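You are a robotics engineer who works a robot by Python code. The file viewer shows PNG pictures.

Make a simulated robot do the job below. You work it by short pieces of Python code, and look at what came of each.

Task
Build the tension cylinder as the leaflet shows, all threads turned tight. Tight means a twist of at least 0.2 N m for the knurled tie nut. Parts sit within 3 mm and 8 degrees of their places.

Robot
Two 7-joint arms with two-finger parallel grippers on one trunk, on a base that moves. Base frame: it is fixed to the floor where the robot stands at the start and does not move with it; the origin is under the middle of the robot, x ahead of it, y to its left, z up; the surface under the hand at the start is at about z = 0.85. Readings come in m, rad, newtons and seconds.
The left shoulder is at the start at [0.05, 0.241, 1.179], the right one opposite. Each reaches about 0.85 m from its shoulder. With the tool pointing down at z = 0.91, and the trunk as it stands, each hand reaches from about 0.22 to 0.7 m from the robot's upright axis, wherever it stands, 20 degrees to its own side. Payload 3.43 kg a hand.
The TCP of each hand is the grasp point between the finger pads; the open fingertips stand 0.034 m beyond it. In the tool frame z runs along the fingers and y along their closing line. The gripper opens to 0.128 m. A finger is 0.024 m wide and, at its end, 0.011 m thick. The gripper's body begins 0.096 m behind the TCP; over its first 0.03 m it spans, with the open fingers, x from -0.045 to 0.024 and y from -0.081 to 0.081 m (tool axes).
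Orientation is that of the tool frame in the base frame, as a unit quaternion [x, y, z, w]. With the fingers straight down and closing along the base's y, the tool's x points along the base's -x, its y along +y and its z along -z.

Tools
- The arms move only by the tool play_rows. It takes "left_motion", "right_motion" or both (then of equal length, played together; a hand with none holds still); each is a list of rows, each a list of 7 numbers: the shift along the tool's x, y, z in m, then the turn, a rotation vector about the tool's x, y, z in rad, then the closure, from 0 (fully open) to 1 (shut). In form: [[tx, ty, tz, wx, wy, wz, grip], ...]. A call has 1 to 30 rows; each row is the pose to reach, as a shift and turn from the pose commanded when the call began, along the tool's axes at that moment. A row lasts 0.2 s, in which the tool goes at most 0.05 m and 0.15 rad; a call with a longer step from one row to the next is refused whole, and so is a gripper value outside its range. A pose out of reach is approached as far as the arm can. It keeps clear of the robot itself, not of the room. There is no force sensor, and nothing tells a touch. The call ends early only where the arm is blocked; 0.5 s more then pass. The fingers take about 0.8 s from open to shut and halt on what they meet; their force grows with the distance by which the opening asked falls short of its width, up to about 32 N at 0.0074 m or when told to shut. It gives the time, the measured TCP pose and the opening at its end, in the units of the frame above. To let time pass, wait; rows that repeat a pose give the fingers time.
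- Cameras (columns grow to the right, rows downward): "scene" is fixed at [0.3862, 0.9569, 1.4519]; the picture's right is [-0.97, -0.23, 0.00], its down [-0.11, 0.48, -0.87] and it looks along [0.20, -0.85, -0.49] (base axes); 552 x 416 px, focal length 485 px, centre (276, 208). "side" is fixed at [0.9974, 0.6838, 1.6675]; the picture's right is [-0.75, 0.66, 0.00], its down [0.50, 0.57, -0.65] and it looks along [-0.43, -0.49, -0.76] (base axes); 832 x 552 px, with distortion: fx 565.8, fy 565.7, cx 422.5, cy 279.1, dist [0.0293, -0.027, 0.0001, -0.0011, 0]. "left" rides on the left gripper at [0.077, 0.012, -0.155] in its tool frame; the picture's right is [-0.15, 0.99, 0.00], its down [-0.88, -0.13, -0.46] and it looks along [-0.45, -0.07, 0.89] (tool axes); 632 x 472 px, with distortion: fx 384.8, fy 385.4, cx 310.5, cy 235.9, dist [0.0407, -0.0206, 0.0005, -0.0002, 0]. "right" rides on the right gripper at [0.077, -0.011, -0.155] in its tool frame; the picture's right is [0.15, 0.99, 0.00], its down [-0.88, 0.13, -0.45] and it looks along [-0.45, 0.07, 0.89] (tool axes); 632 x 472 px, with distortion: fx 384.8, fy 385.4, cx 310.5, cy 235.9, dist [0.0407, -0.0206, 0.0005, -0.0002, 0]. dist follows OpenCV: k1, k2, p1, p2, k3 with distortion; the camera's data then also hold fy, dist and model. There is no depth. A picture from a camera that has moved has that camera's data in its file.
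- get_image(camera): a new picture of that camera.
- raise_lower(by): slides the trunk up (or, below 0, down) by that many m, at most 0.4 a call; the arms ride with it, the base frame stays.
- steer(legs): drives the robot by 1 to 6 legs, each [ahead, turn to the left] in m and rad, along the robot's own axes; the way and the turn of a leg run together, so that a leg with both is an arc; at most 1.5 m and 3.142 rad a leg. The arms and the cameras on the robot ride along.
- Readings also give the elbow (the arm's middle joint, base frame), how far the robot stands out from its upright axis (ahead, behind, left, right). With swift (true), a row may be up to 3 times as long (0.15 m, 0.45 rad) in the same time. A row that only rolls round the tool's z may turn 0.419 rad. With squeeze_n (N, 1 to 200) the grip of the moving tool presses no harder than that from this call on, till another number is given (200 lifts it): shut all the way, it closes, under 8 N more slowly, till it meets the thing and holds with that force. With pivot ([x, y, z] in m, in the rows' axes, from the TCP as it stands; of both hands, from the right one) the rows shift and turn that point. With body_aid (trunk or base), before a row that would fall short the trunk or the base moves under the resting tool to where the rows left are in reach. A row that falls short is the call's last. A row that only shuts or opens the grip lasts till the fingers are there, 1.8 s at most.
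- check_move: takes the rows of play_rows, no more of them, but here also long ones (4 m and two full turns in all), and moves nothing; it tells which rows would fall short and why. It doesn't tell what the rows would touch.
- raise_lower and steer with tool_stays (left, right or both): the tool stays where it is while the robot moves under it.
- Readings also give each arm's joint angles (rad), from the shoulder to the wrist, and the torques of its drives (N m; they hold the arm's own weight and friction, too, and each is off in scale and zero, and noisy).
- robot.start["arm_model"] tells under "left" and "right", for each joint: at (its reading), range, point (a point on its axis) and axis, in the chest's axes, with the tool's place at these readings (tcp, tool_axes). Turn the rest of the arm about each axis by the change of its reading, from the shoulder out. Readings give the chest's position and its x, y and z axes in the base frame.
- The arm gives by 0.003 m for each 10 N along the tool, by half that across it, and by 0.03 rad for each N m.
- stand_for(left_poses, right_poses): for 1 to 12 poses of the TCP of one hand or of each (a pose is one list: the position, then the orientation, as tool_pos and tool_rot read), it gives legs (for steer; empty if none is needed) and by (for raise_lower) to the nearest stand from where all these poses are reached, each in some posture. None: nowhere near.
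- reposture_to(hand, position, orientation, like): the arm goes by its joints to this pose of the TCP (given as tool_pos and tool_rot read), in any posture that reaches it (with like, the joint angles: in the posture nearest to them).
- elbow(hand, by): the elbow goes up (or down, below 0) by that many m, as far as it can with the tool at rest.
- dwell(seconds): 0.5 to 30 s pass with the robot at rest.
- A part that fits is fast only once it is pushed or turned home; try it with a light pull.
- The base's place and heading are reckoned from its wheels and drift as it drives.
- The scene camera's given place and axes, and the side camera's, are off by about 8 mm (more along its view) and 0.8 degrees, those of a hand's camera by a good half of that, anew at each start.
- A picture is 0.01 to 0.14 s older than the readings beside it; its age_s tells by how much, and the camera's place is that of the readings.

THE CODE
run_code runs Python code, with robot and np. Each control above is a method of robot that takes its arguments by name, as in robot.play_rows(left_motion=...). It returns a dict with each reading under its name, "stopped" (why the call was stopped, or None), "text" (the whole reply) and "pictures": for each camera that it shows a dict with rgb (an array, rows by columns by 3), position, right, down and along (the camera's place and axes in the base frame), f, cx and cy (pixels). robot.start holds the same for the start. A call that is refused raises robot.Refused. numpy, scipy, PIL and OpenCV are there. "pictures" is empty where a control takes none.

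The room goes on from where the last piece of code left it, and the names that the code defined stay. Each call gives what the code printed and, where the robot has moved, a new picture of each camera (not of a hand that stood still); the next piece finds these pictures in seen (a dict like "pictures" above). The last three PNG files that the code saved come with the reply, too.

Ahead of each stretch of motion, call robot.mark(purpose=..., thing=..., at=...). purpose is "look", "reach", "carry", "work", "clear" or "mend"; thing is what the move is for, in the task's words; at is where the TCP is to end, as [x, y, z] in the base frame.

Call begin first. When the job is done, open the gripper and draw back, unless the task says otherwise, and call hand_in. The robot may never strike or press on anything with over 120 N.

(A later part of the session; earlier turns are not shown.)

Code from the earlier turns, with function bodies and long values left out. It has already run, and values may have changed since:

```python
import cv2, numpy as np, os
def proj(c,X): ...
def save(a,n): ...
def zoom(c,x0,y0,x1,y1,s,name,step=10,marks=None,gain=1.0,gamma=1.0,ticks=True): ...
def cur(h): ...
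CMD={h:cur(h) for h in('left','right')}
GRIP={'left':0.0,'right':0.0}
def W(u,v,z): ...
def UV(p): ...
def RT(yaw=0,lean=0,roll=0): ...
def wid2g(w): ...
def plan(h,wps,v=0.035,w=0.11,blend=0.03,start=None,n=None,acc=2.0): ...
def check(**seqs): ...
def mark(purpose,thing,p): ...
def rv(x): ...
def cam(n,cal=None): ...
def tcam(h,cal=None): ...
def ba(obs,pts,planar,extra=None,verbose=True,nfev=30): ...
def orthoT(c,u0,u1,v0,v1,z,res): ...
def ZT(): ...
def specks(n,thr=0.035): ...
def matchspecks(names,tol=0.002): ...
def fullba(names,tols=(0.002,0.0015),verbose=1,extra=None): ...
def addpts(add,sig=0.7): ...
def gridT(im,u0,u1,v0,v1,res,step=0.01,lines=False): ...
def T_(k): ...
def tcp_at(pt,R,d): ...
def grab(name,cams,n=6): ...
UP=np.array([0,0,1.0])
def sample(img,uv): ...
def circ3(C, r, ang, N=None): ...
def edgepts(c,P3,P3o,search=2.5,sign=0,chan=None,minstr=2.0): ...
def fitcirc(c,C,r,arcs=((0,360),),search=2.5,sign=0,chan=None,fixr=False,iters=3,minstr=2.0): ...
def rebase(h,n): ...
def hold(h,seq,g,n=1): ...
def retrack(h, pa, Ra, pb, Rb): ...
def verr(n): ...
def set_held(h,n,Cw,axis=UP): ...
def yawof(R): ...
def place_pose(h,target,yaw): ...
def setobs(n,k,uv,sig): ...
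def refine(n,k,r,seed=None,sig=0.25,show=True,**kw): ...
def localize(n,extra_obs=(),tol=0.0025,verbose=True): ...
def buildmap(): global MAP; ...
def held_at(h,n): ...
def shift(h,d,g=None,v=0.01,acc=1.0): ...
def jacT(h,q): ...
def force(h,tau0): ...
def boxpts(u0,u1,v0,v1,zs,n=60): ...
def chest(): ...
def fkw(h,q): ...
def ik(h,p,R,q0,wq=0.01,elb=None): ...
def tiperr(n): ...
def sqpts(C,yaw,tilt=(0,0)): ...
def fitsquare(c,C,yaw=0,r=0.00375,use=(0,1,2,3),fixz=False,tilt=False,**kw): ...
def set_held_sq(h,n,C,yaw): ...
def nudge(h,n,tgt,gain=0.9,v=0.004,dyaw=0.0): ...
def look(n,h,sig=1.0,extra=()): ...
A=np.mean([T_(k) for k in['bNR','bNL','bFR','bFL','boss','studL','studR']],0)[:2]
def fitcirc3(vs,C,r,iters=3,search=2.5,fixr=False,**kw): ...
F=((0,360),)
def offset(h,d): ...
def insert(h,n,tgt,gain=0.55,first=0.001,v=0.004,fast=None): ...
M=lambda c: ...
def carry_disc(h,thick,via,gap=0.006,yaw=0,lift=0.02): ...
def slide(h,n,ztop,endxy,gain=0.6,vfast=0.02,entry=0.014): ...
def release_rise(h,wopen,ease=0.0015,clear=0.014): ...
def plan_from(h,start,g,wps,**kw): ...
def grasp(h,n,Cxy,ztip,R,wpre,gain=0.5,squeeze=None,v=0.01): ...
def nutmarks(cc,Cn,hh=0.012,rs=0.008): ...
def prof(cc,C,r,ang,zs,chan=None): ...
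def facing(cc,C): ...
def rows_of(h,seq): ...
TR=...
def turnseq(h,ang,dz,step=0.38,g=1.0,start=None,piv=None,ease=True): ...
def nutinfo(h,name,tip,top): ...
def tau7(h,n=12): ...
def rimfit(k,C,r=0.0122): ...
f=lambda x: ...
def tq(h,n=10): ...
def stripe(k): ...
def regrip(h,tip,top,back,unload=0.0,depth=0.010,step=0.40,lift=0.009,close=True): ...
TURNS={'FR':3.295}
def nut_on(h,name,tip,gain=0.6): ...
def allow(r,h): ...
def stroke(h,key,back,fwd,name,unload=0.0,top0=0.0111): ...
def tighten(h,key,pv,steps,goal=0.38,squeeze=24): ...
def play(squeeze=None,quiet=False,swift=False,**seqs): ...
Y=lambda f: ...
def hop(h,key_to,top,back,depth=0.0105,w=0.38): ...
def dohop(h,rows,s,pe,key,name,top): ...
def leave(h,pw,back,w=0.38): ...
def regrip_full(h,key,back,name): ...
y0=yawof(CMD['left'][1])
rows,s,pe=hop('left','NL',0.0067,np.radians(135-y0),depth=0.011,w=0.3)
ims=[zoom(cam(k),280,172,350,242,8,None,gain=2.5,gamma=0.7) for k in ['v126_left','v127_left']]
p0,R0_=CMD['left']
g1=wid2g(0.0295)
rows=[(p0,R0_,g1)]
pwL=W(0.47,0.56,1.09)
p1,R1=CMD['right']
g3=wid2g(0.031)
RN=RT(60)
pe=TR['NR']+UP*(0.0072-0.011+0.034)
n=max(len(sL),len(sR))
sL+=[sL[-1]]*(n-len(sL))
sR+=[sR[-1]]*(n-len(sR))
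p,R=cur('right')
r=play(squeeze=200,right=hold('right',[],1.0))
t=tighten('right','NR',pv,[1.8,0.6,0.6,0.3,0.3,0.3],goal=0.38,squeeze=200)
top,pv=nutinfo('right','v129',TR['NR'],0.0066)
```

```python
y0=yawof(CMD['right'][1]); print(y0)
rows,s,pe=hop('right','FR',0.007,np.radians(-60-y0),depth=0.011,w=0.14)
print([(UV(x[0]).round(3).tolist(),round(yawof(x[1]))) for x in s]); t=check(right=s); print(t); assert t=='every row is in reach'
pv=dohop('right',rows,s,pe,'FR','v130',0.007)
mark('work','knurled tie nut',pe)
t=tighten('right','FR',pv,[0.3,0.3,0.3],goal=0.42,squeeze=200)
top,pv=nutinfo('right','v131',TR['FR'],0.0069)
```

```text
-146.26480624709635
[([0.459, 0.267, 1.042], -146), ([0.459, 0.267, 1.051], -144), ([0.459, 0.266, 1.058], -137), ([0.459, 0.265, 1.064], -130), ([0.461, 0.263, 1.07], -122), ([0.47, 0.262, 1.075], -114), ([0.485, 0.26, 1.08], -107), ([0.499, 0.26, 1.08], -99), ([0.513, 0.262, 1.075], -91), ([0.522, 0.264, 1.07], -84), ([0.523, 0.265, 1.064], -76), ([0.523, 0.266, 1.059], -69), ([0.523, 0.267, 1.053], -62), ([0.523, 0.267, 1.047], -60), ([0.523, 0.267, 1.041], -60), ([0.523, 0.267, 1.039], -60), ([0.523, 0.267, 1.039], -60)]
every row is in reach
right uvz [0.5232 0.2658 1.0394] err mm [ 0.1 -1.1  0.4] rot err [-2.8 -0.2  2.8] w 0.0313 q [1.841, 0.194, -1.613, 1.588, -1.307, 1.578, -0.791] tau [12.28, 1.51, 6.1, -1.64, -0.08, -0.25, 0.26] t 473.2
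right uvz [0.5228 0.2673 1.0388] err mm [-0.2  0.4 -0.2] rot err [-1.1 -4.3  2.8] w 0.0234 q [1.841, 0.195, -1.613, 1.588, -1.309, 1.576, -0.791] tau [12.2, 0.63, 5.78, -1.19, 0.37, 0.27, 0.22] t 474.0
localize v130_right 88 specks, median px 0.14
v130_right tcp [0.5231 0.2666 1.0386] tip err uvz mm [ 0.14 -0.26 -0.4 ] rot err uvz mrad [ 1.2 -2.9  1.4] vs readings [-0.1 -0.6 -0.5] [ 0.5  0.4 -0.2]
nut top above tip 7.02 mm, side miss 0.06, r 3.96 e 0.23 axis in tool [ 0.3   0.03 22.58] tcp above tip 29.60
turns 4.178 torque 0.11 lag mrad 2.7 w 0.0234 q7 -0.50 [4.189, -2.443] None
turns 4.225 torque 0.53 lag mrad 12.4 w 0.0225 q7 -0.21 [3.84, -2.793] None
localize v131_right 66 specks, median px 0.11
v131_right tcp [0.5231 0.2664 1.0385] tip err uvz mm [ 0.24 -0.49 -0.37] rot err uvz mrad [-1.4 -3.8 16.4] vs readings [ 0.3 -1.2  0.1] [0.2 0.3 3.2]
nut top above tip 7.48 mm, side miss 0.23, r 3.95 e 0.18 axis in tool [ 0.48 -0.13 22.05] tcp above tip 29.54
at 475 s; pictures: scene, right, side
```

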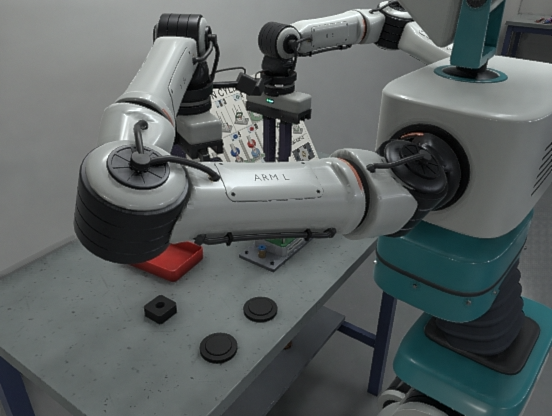

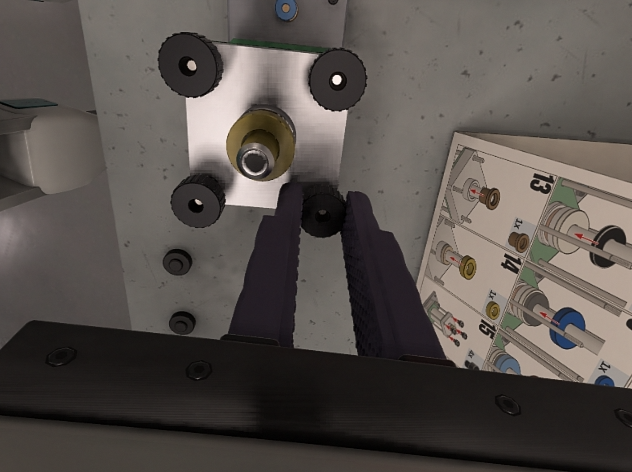

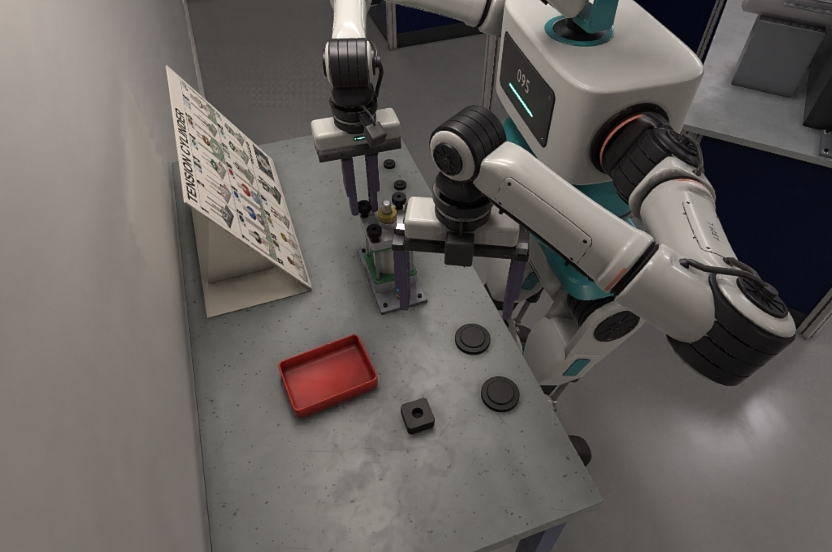

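```python
p0,R0_=CMD['right']; g1=wid2g(0.0295); rows=[(p0,R0_,g1)]; y0=yawof(R0_)
pwR=W(0.47,0.08,1.10)
sR=plan_from('right',(p0,R0_),g1,[(p0+UP*0.014,R0_,g1,0.014),(p0+W(0.003,-0.012,0.032),R0_,g1,0.02),(W(0.505,0.18,1.09),RT(y0+20),wid2g(0.05),0.035),(pwR,RT(y0+45),0.0,0.03)])
t=check(right=sR); print(t); assert t=='every row is in reach'
mark('clear','knurled tie nut',pwR); play(right=rows,quiet=True); r=play(right=sR+[sR[-1]]*2)
cr=look('v132','right'); grab('v132',['side','scene'])
zoom(cam('v132_side'),340,185,445,320,7,'a.png',gain=1.3)
# heights of the four nuts and the ring from the last hand pictures
for key in ['FR','FL','NR','NL']:
    ks=[k for k in ['v127_left','v129_right','v131_right','v130_right','v128_right','v126_left'] if 10<proj(cam(k),TR[key])[1]<320]
    try: print(key,end=' '); C,_=fitcirc3({k:F for k in ks},TR[key]+UP*0.0068,0.0038,sign=1,minstr=1.0); print('   top over tip',round((C[2]-TR[key][2])*1000,2),ks)
    except Exception as e: print(e)
_=fitcirc3({k:F for k in ['v127_left','v129_right','v131_right']},W(*A,ZT()+0.166),0.016,search=3)
```

```text
every row is in reach
right uvz [0.4676 0.0799 1.1006] err mm [-2.4 -0.1  0.6] rot err [ 2.8  0.5 -1.7] w 0.1279 q [1.927, 0.798, -1.484, 1.972, -1.197, 1.78, -1.136] tau [9.6, -0.58, 5.45, -2.16, -0.08, -0.26, 0.18] t 479.2
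localize v132_right 89 specks, median px 0.08
v132_right tcp [0.4679 0.0799 1.1011] tip err uvz mm [-2.17  0.02  1.08] rot err uvz mrad [ 2.8  1.8 -2.5] vs readings [-0.2 -0.1 -0.3] [-0.4  0.1 -0.5]
FR circle [0.5232 0.2668 1.0158] h 0.1663 r 3.86 e 0.24
   top over tip 6.81 ['v127_left', 'v129_right', 'v131_right', 'v130_right', 'v128_right']
FL circle [0.5234 0.3307 1.0155] h 0.1659 r 3.9 e 0.23
   top over tip 6.46 ['v127_left', 'v129_right', 'v131_right', 'v130_right', 'v126_left']
NR circle [0.4592 0.2669 1.0159] h 0.1663 r 3.89 e 0.23
   top over tip 6.86 ['v127_left', 'v129_right', 'v131_right', 'v130_right', 'v128_right', 'v126_left']
NL circle [0.4593 0.3308 1.0154] h 0.1658 r 3.93 e 0.19
   top over tip 6.35 ['v127_left', 'v129_right', 'v131_right', 'v130_right', 'v128_right', 'v126_left']
circle [0.4908 0.2987 1.0161] h 0.1666 r 15.94 e 0.23
at 479 s; pictures: scene, right, side, a.png
```

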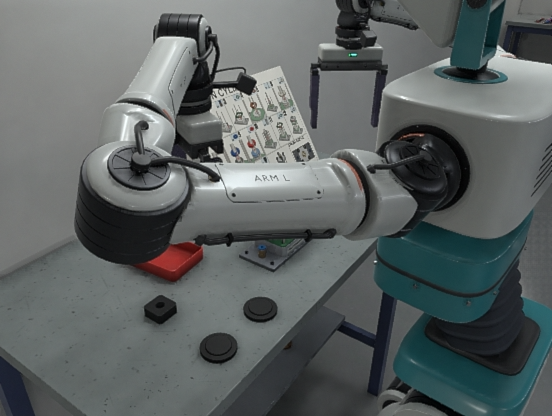

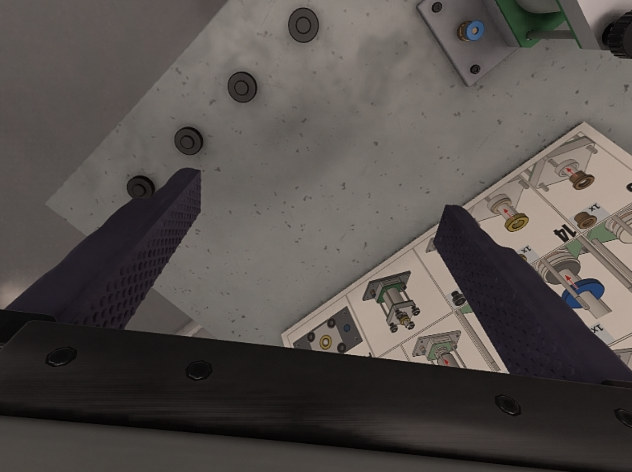

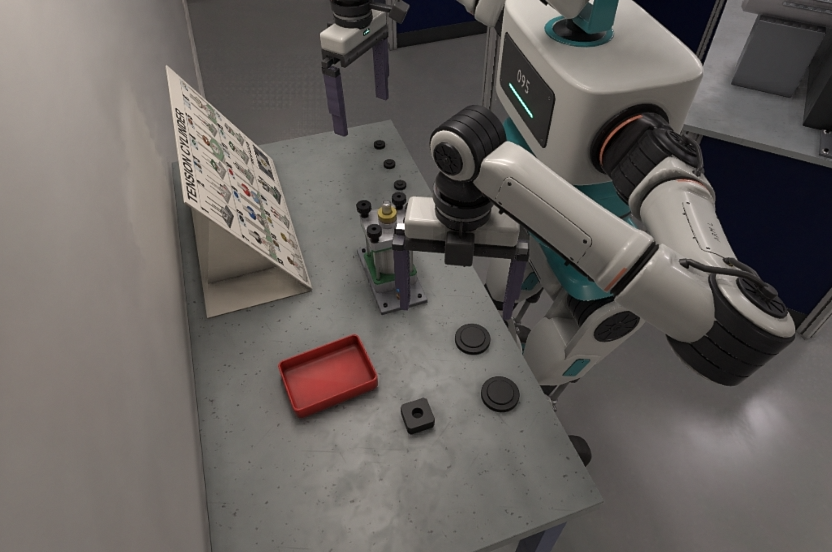

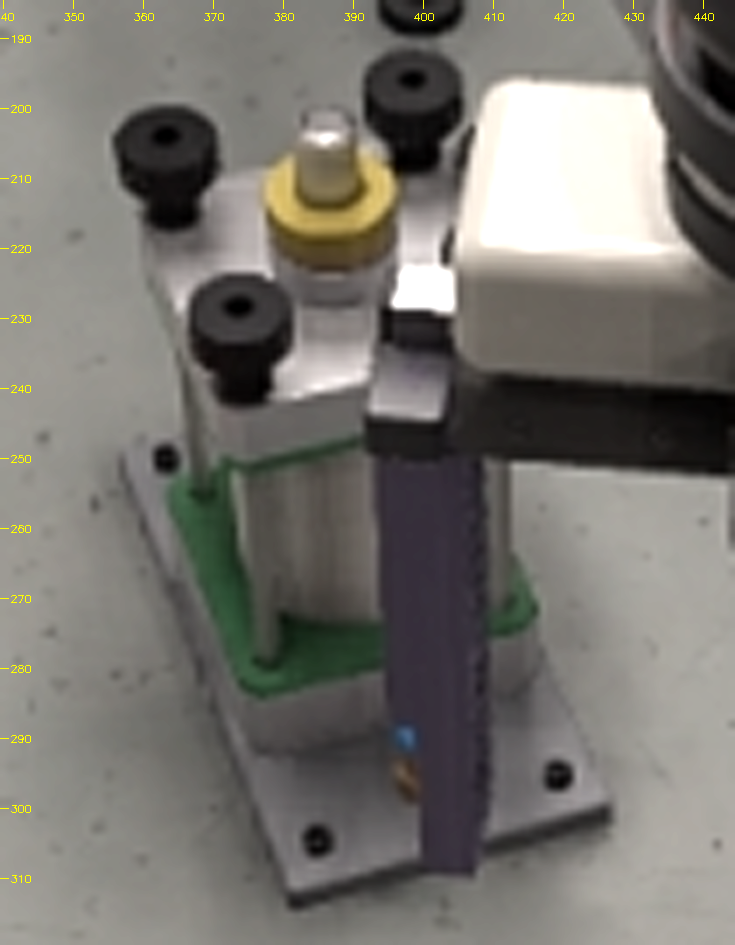

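Request:
hand_in()

```text
Handed in.
```

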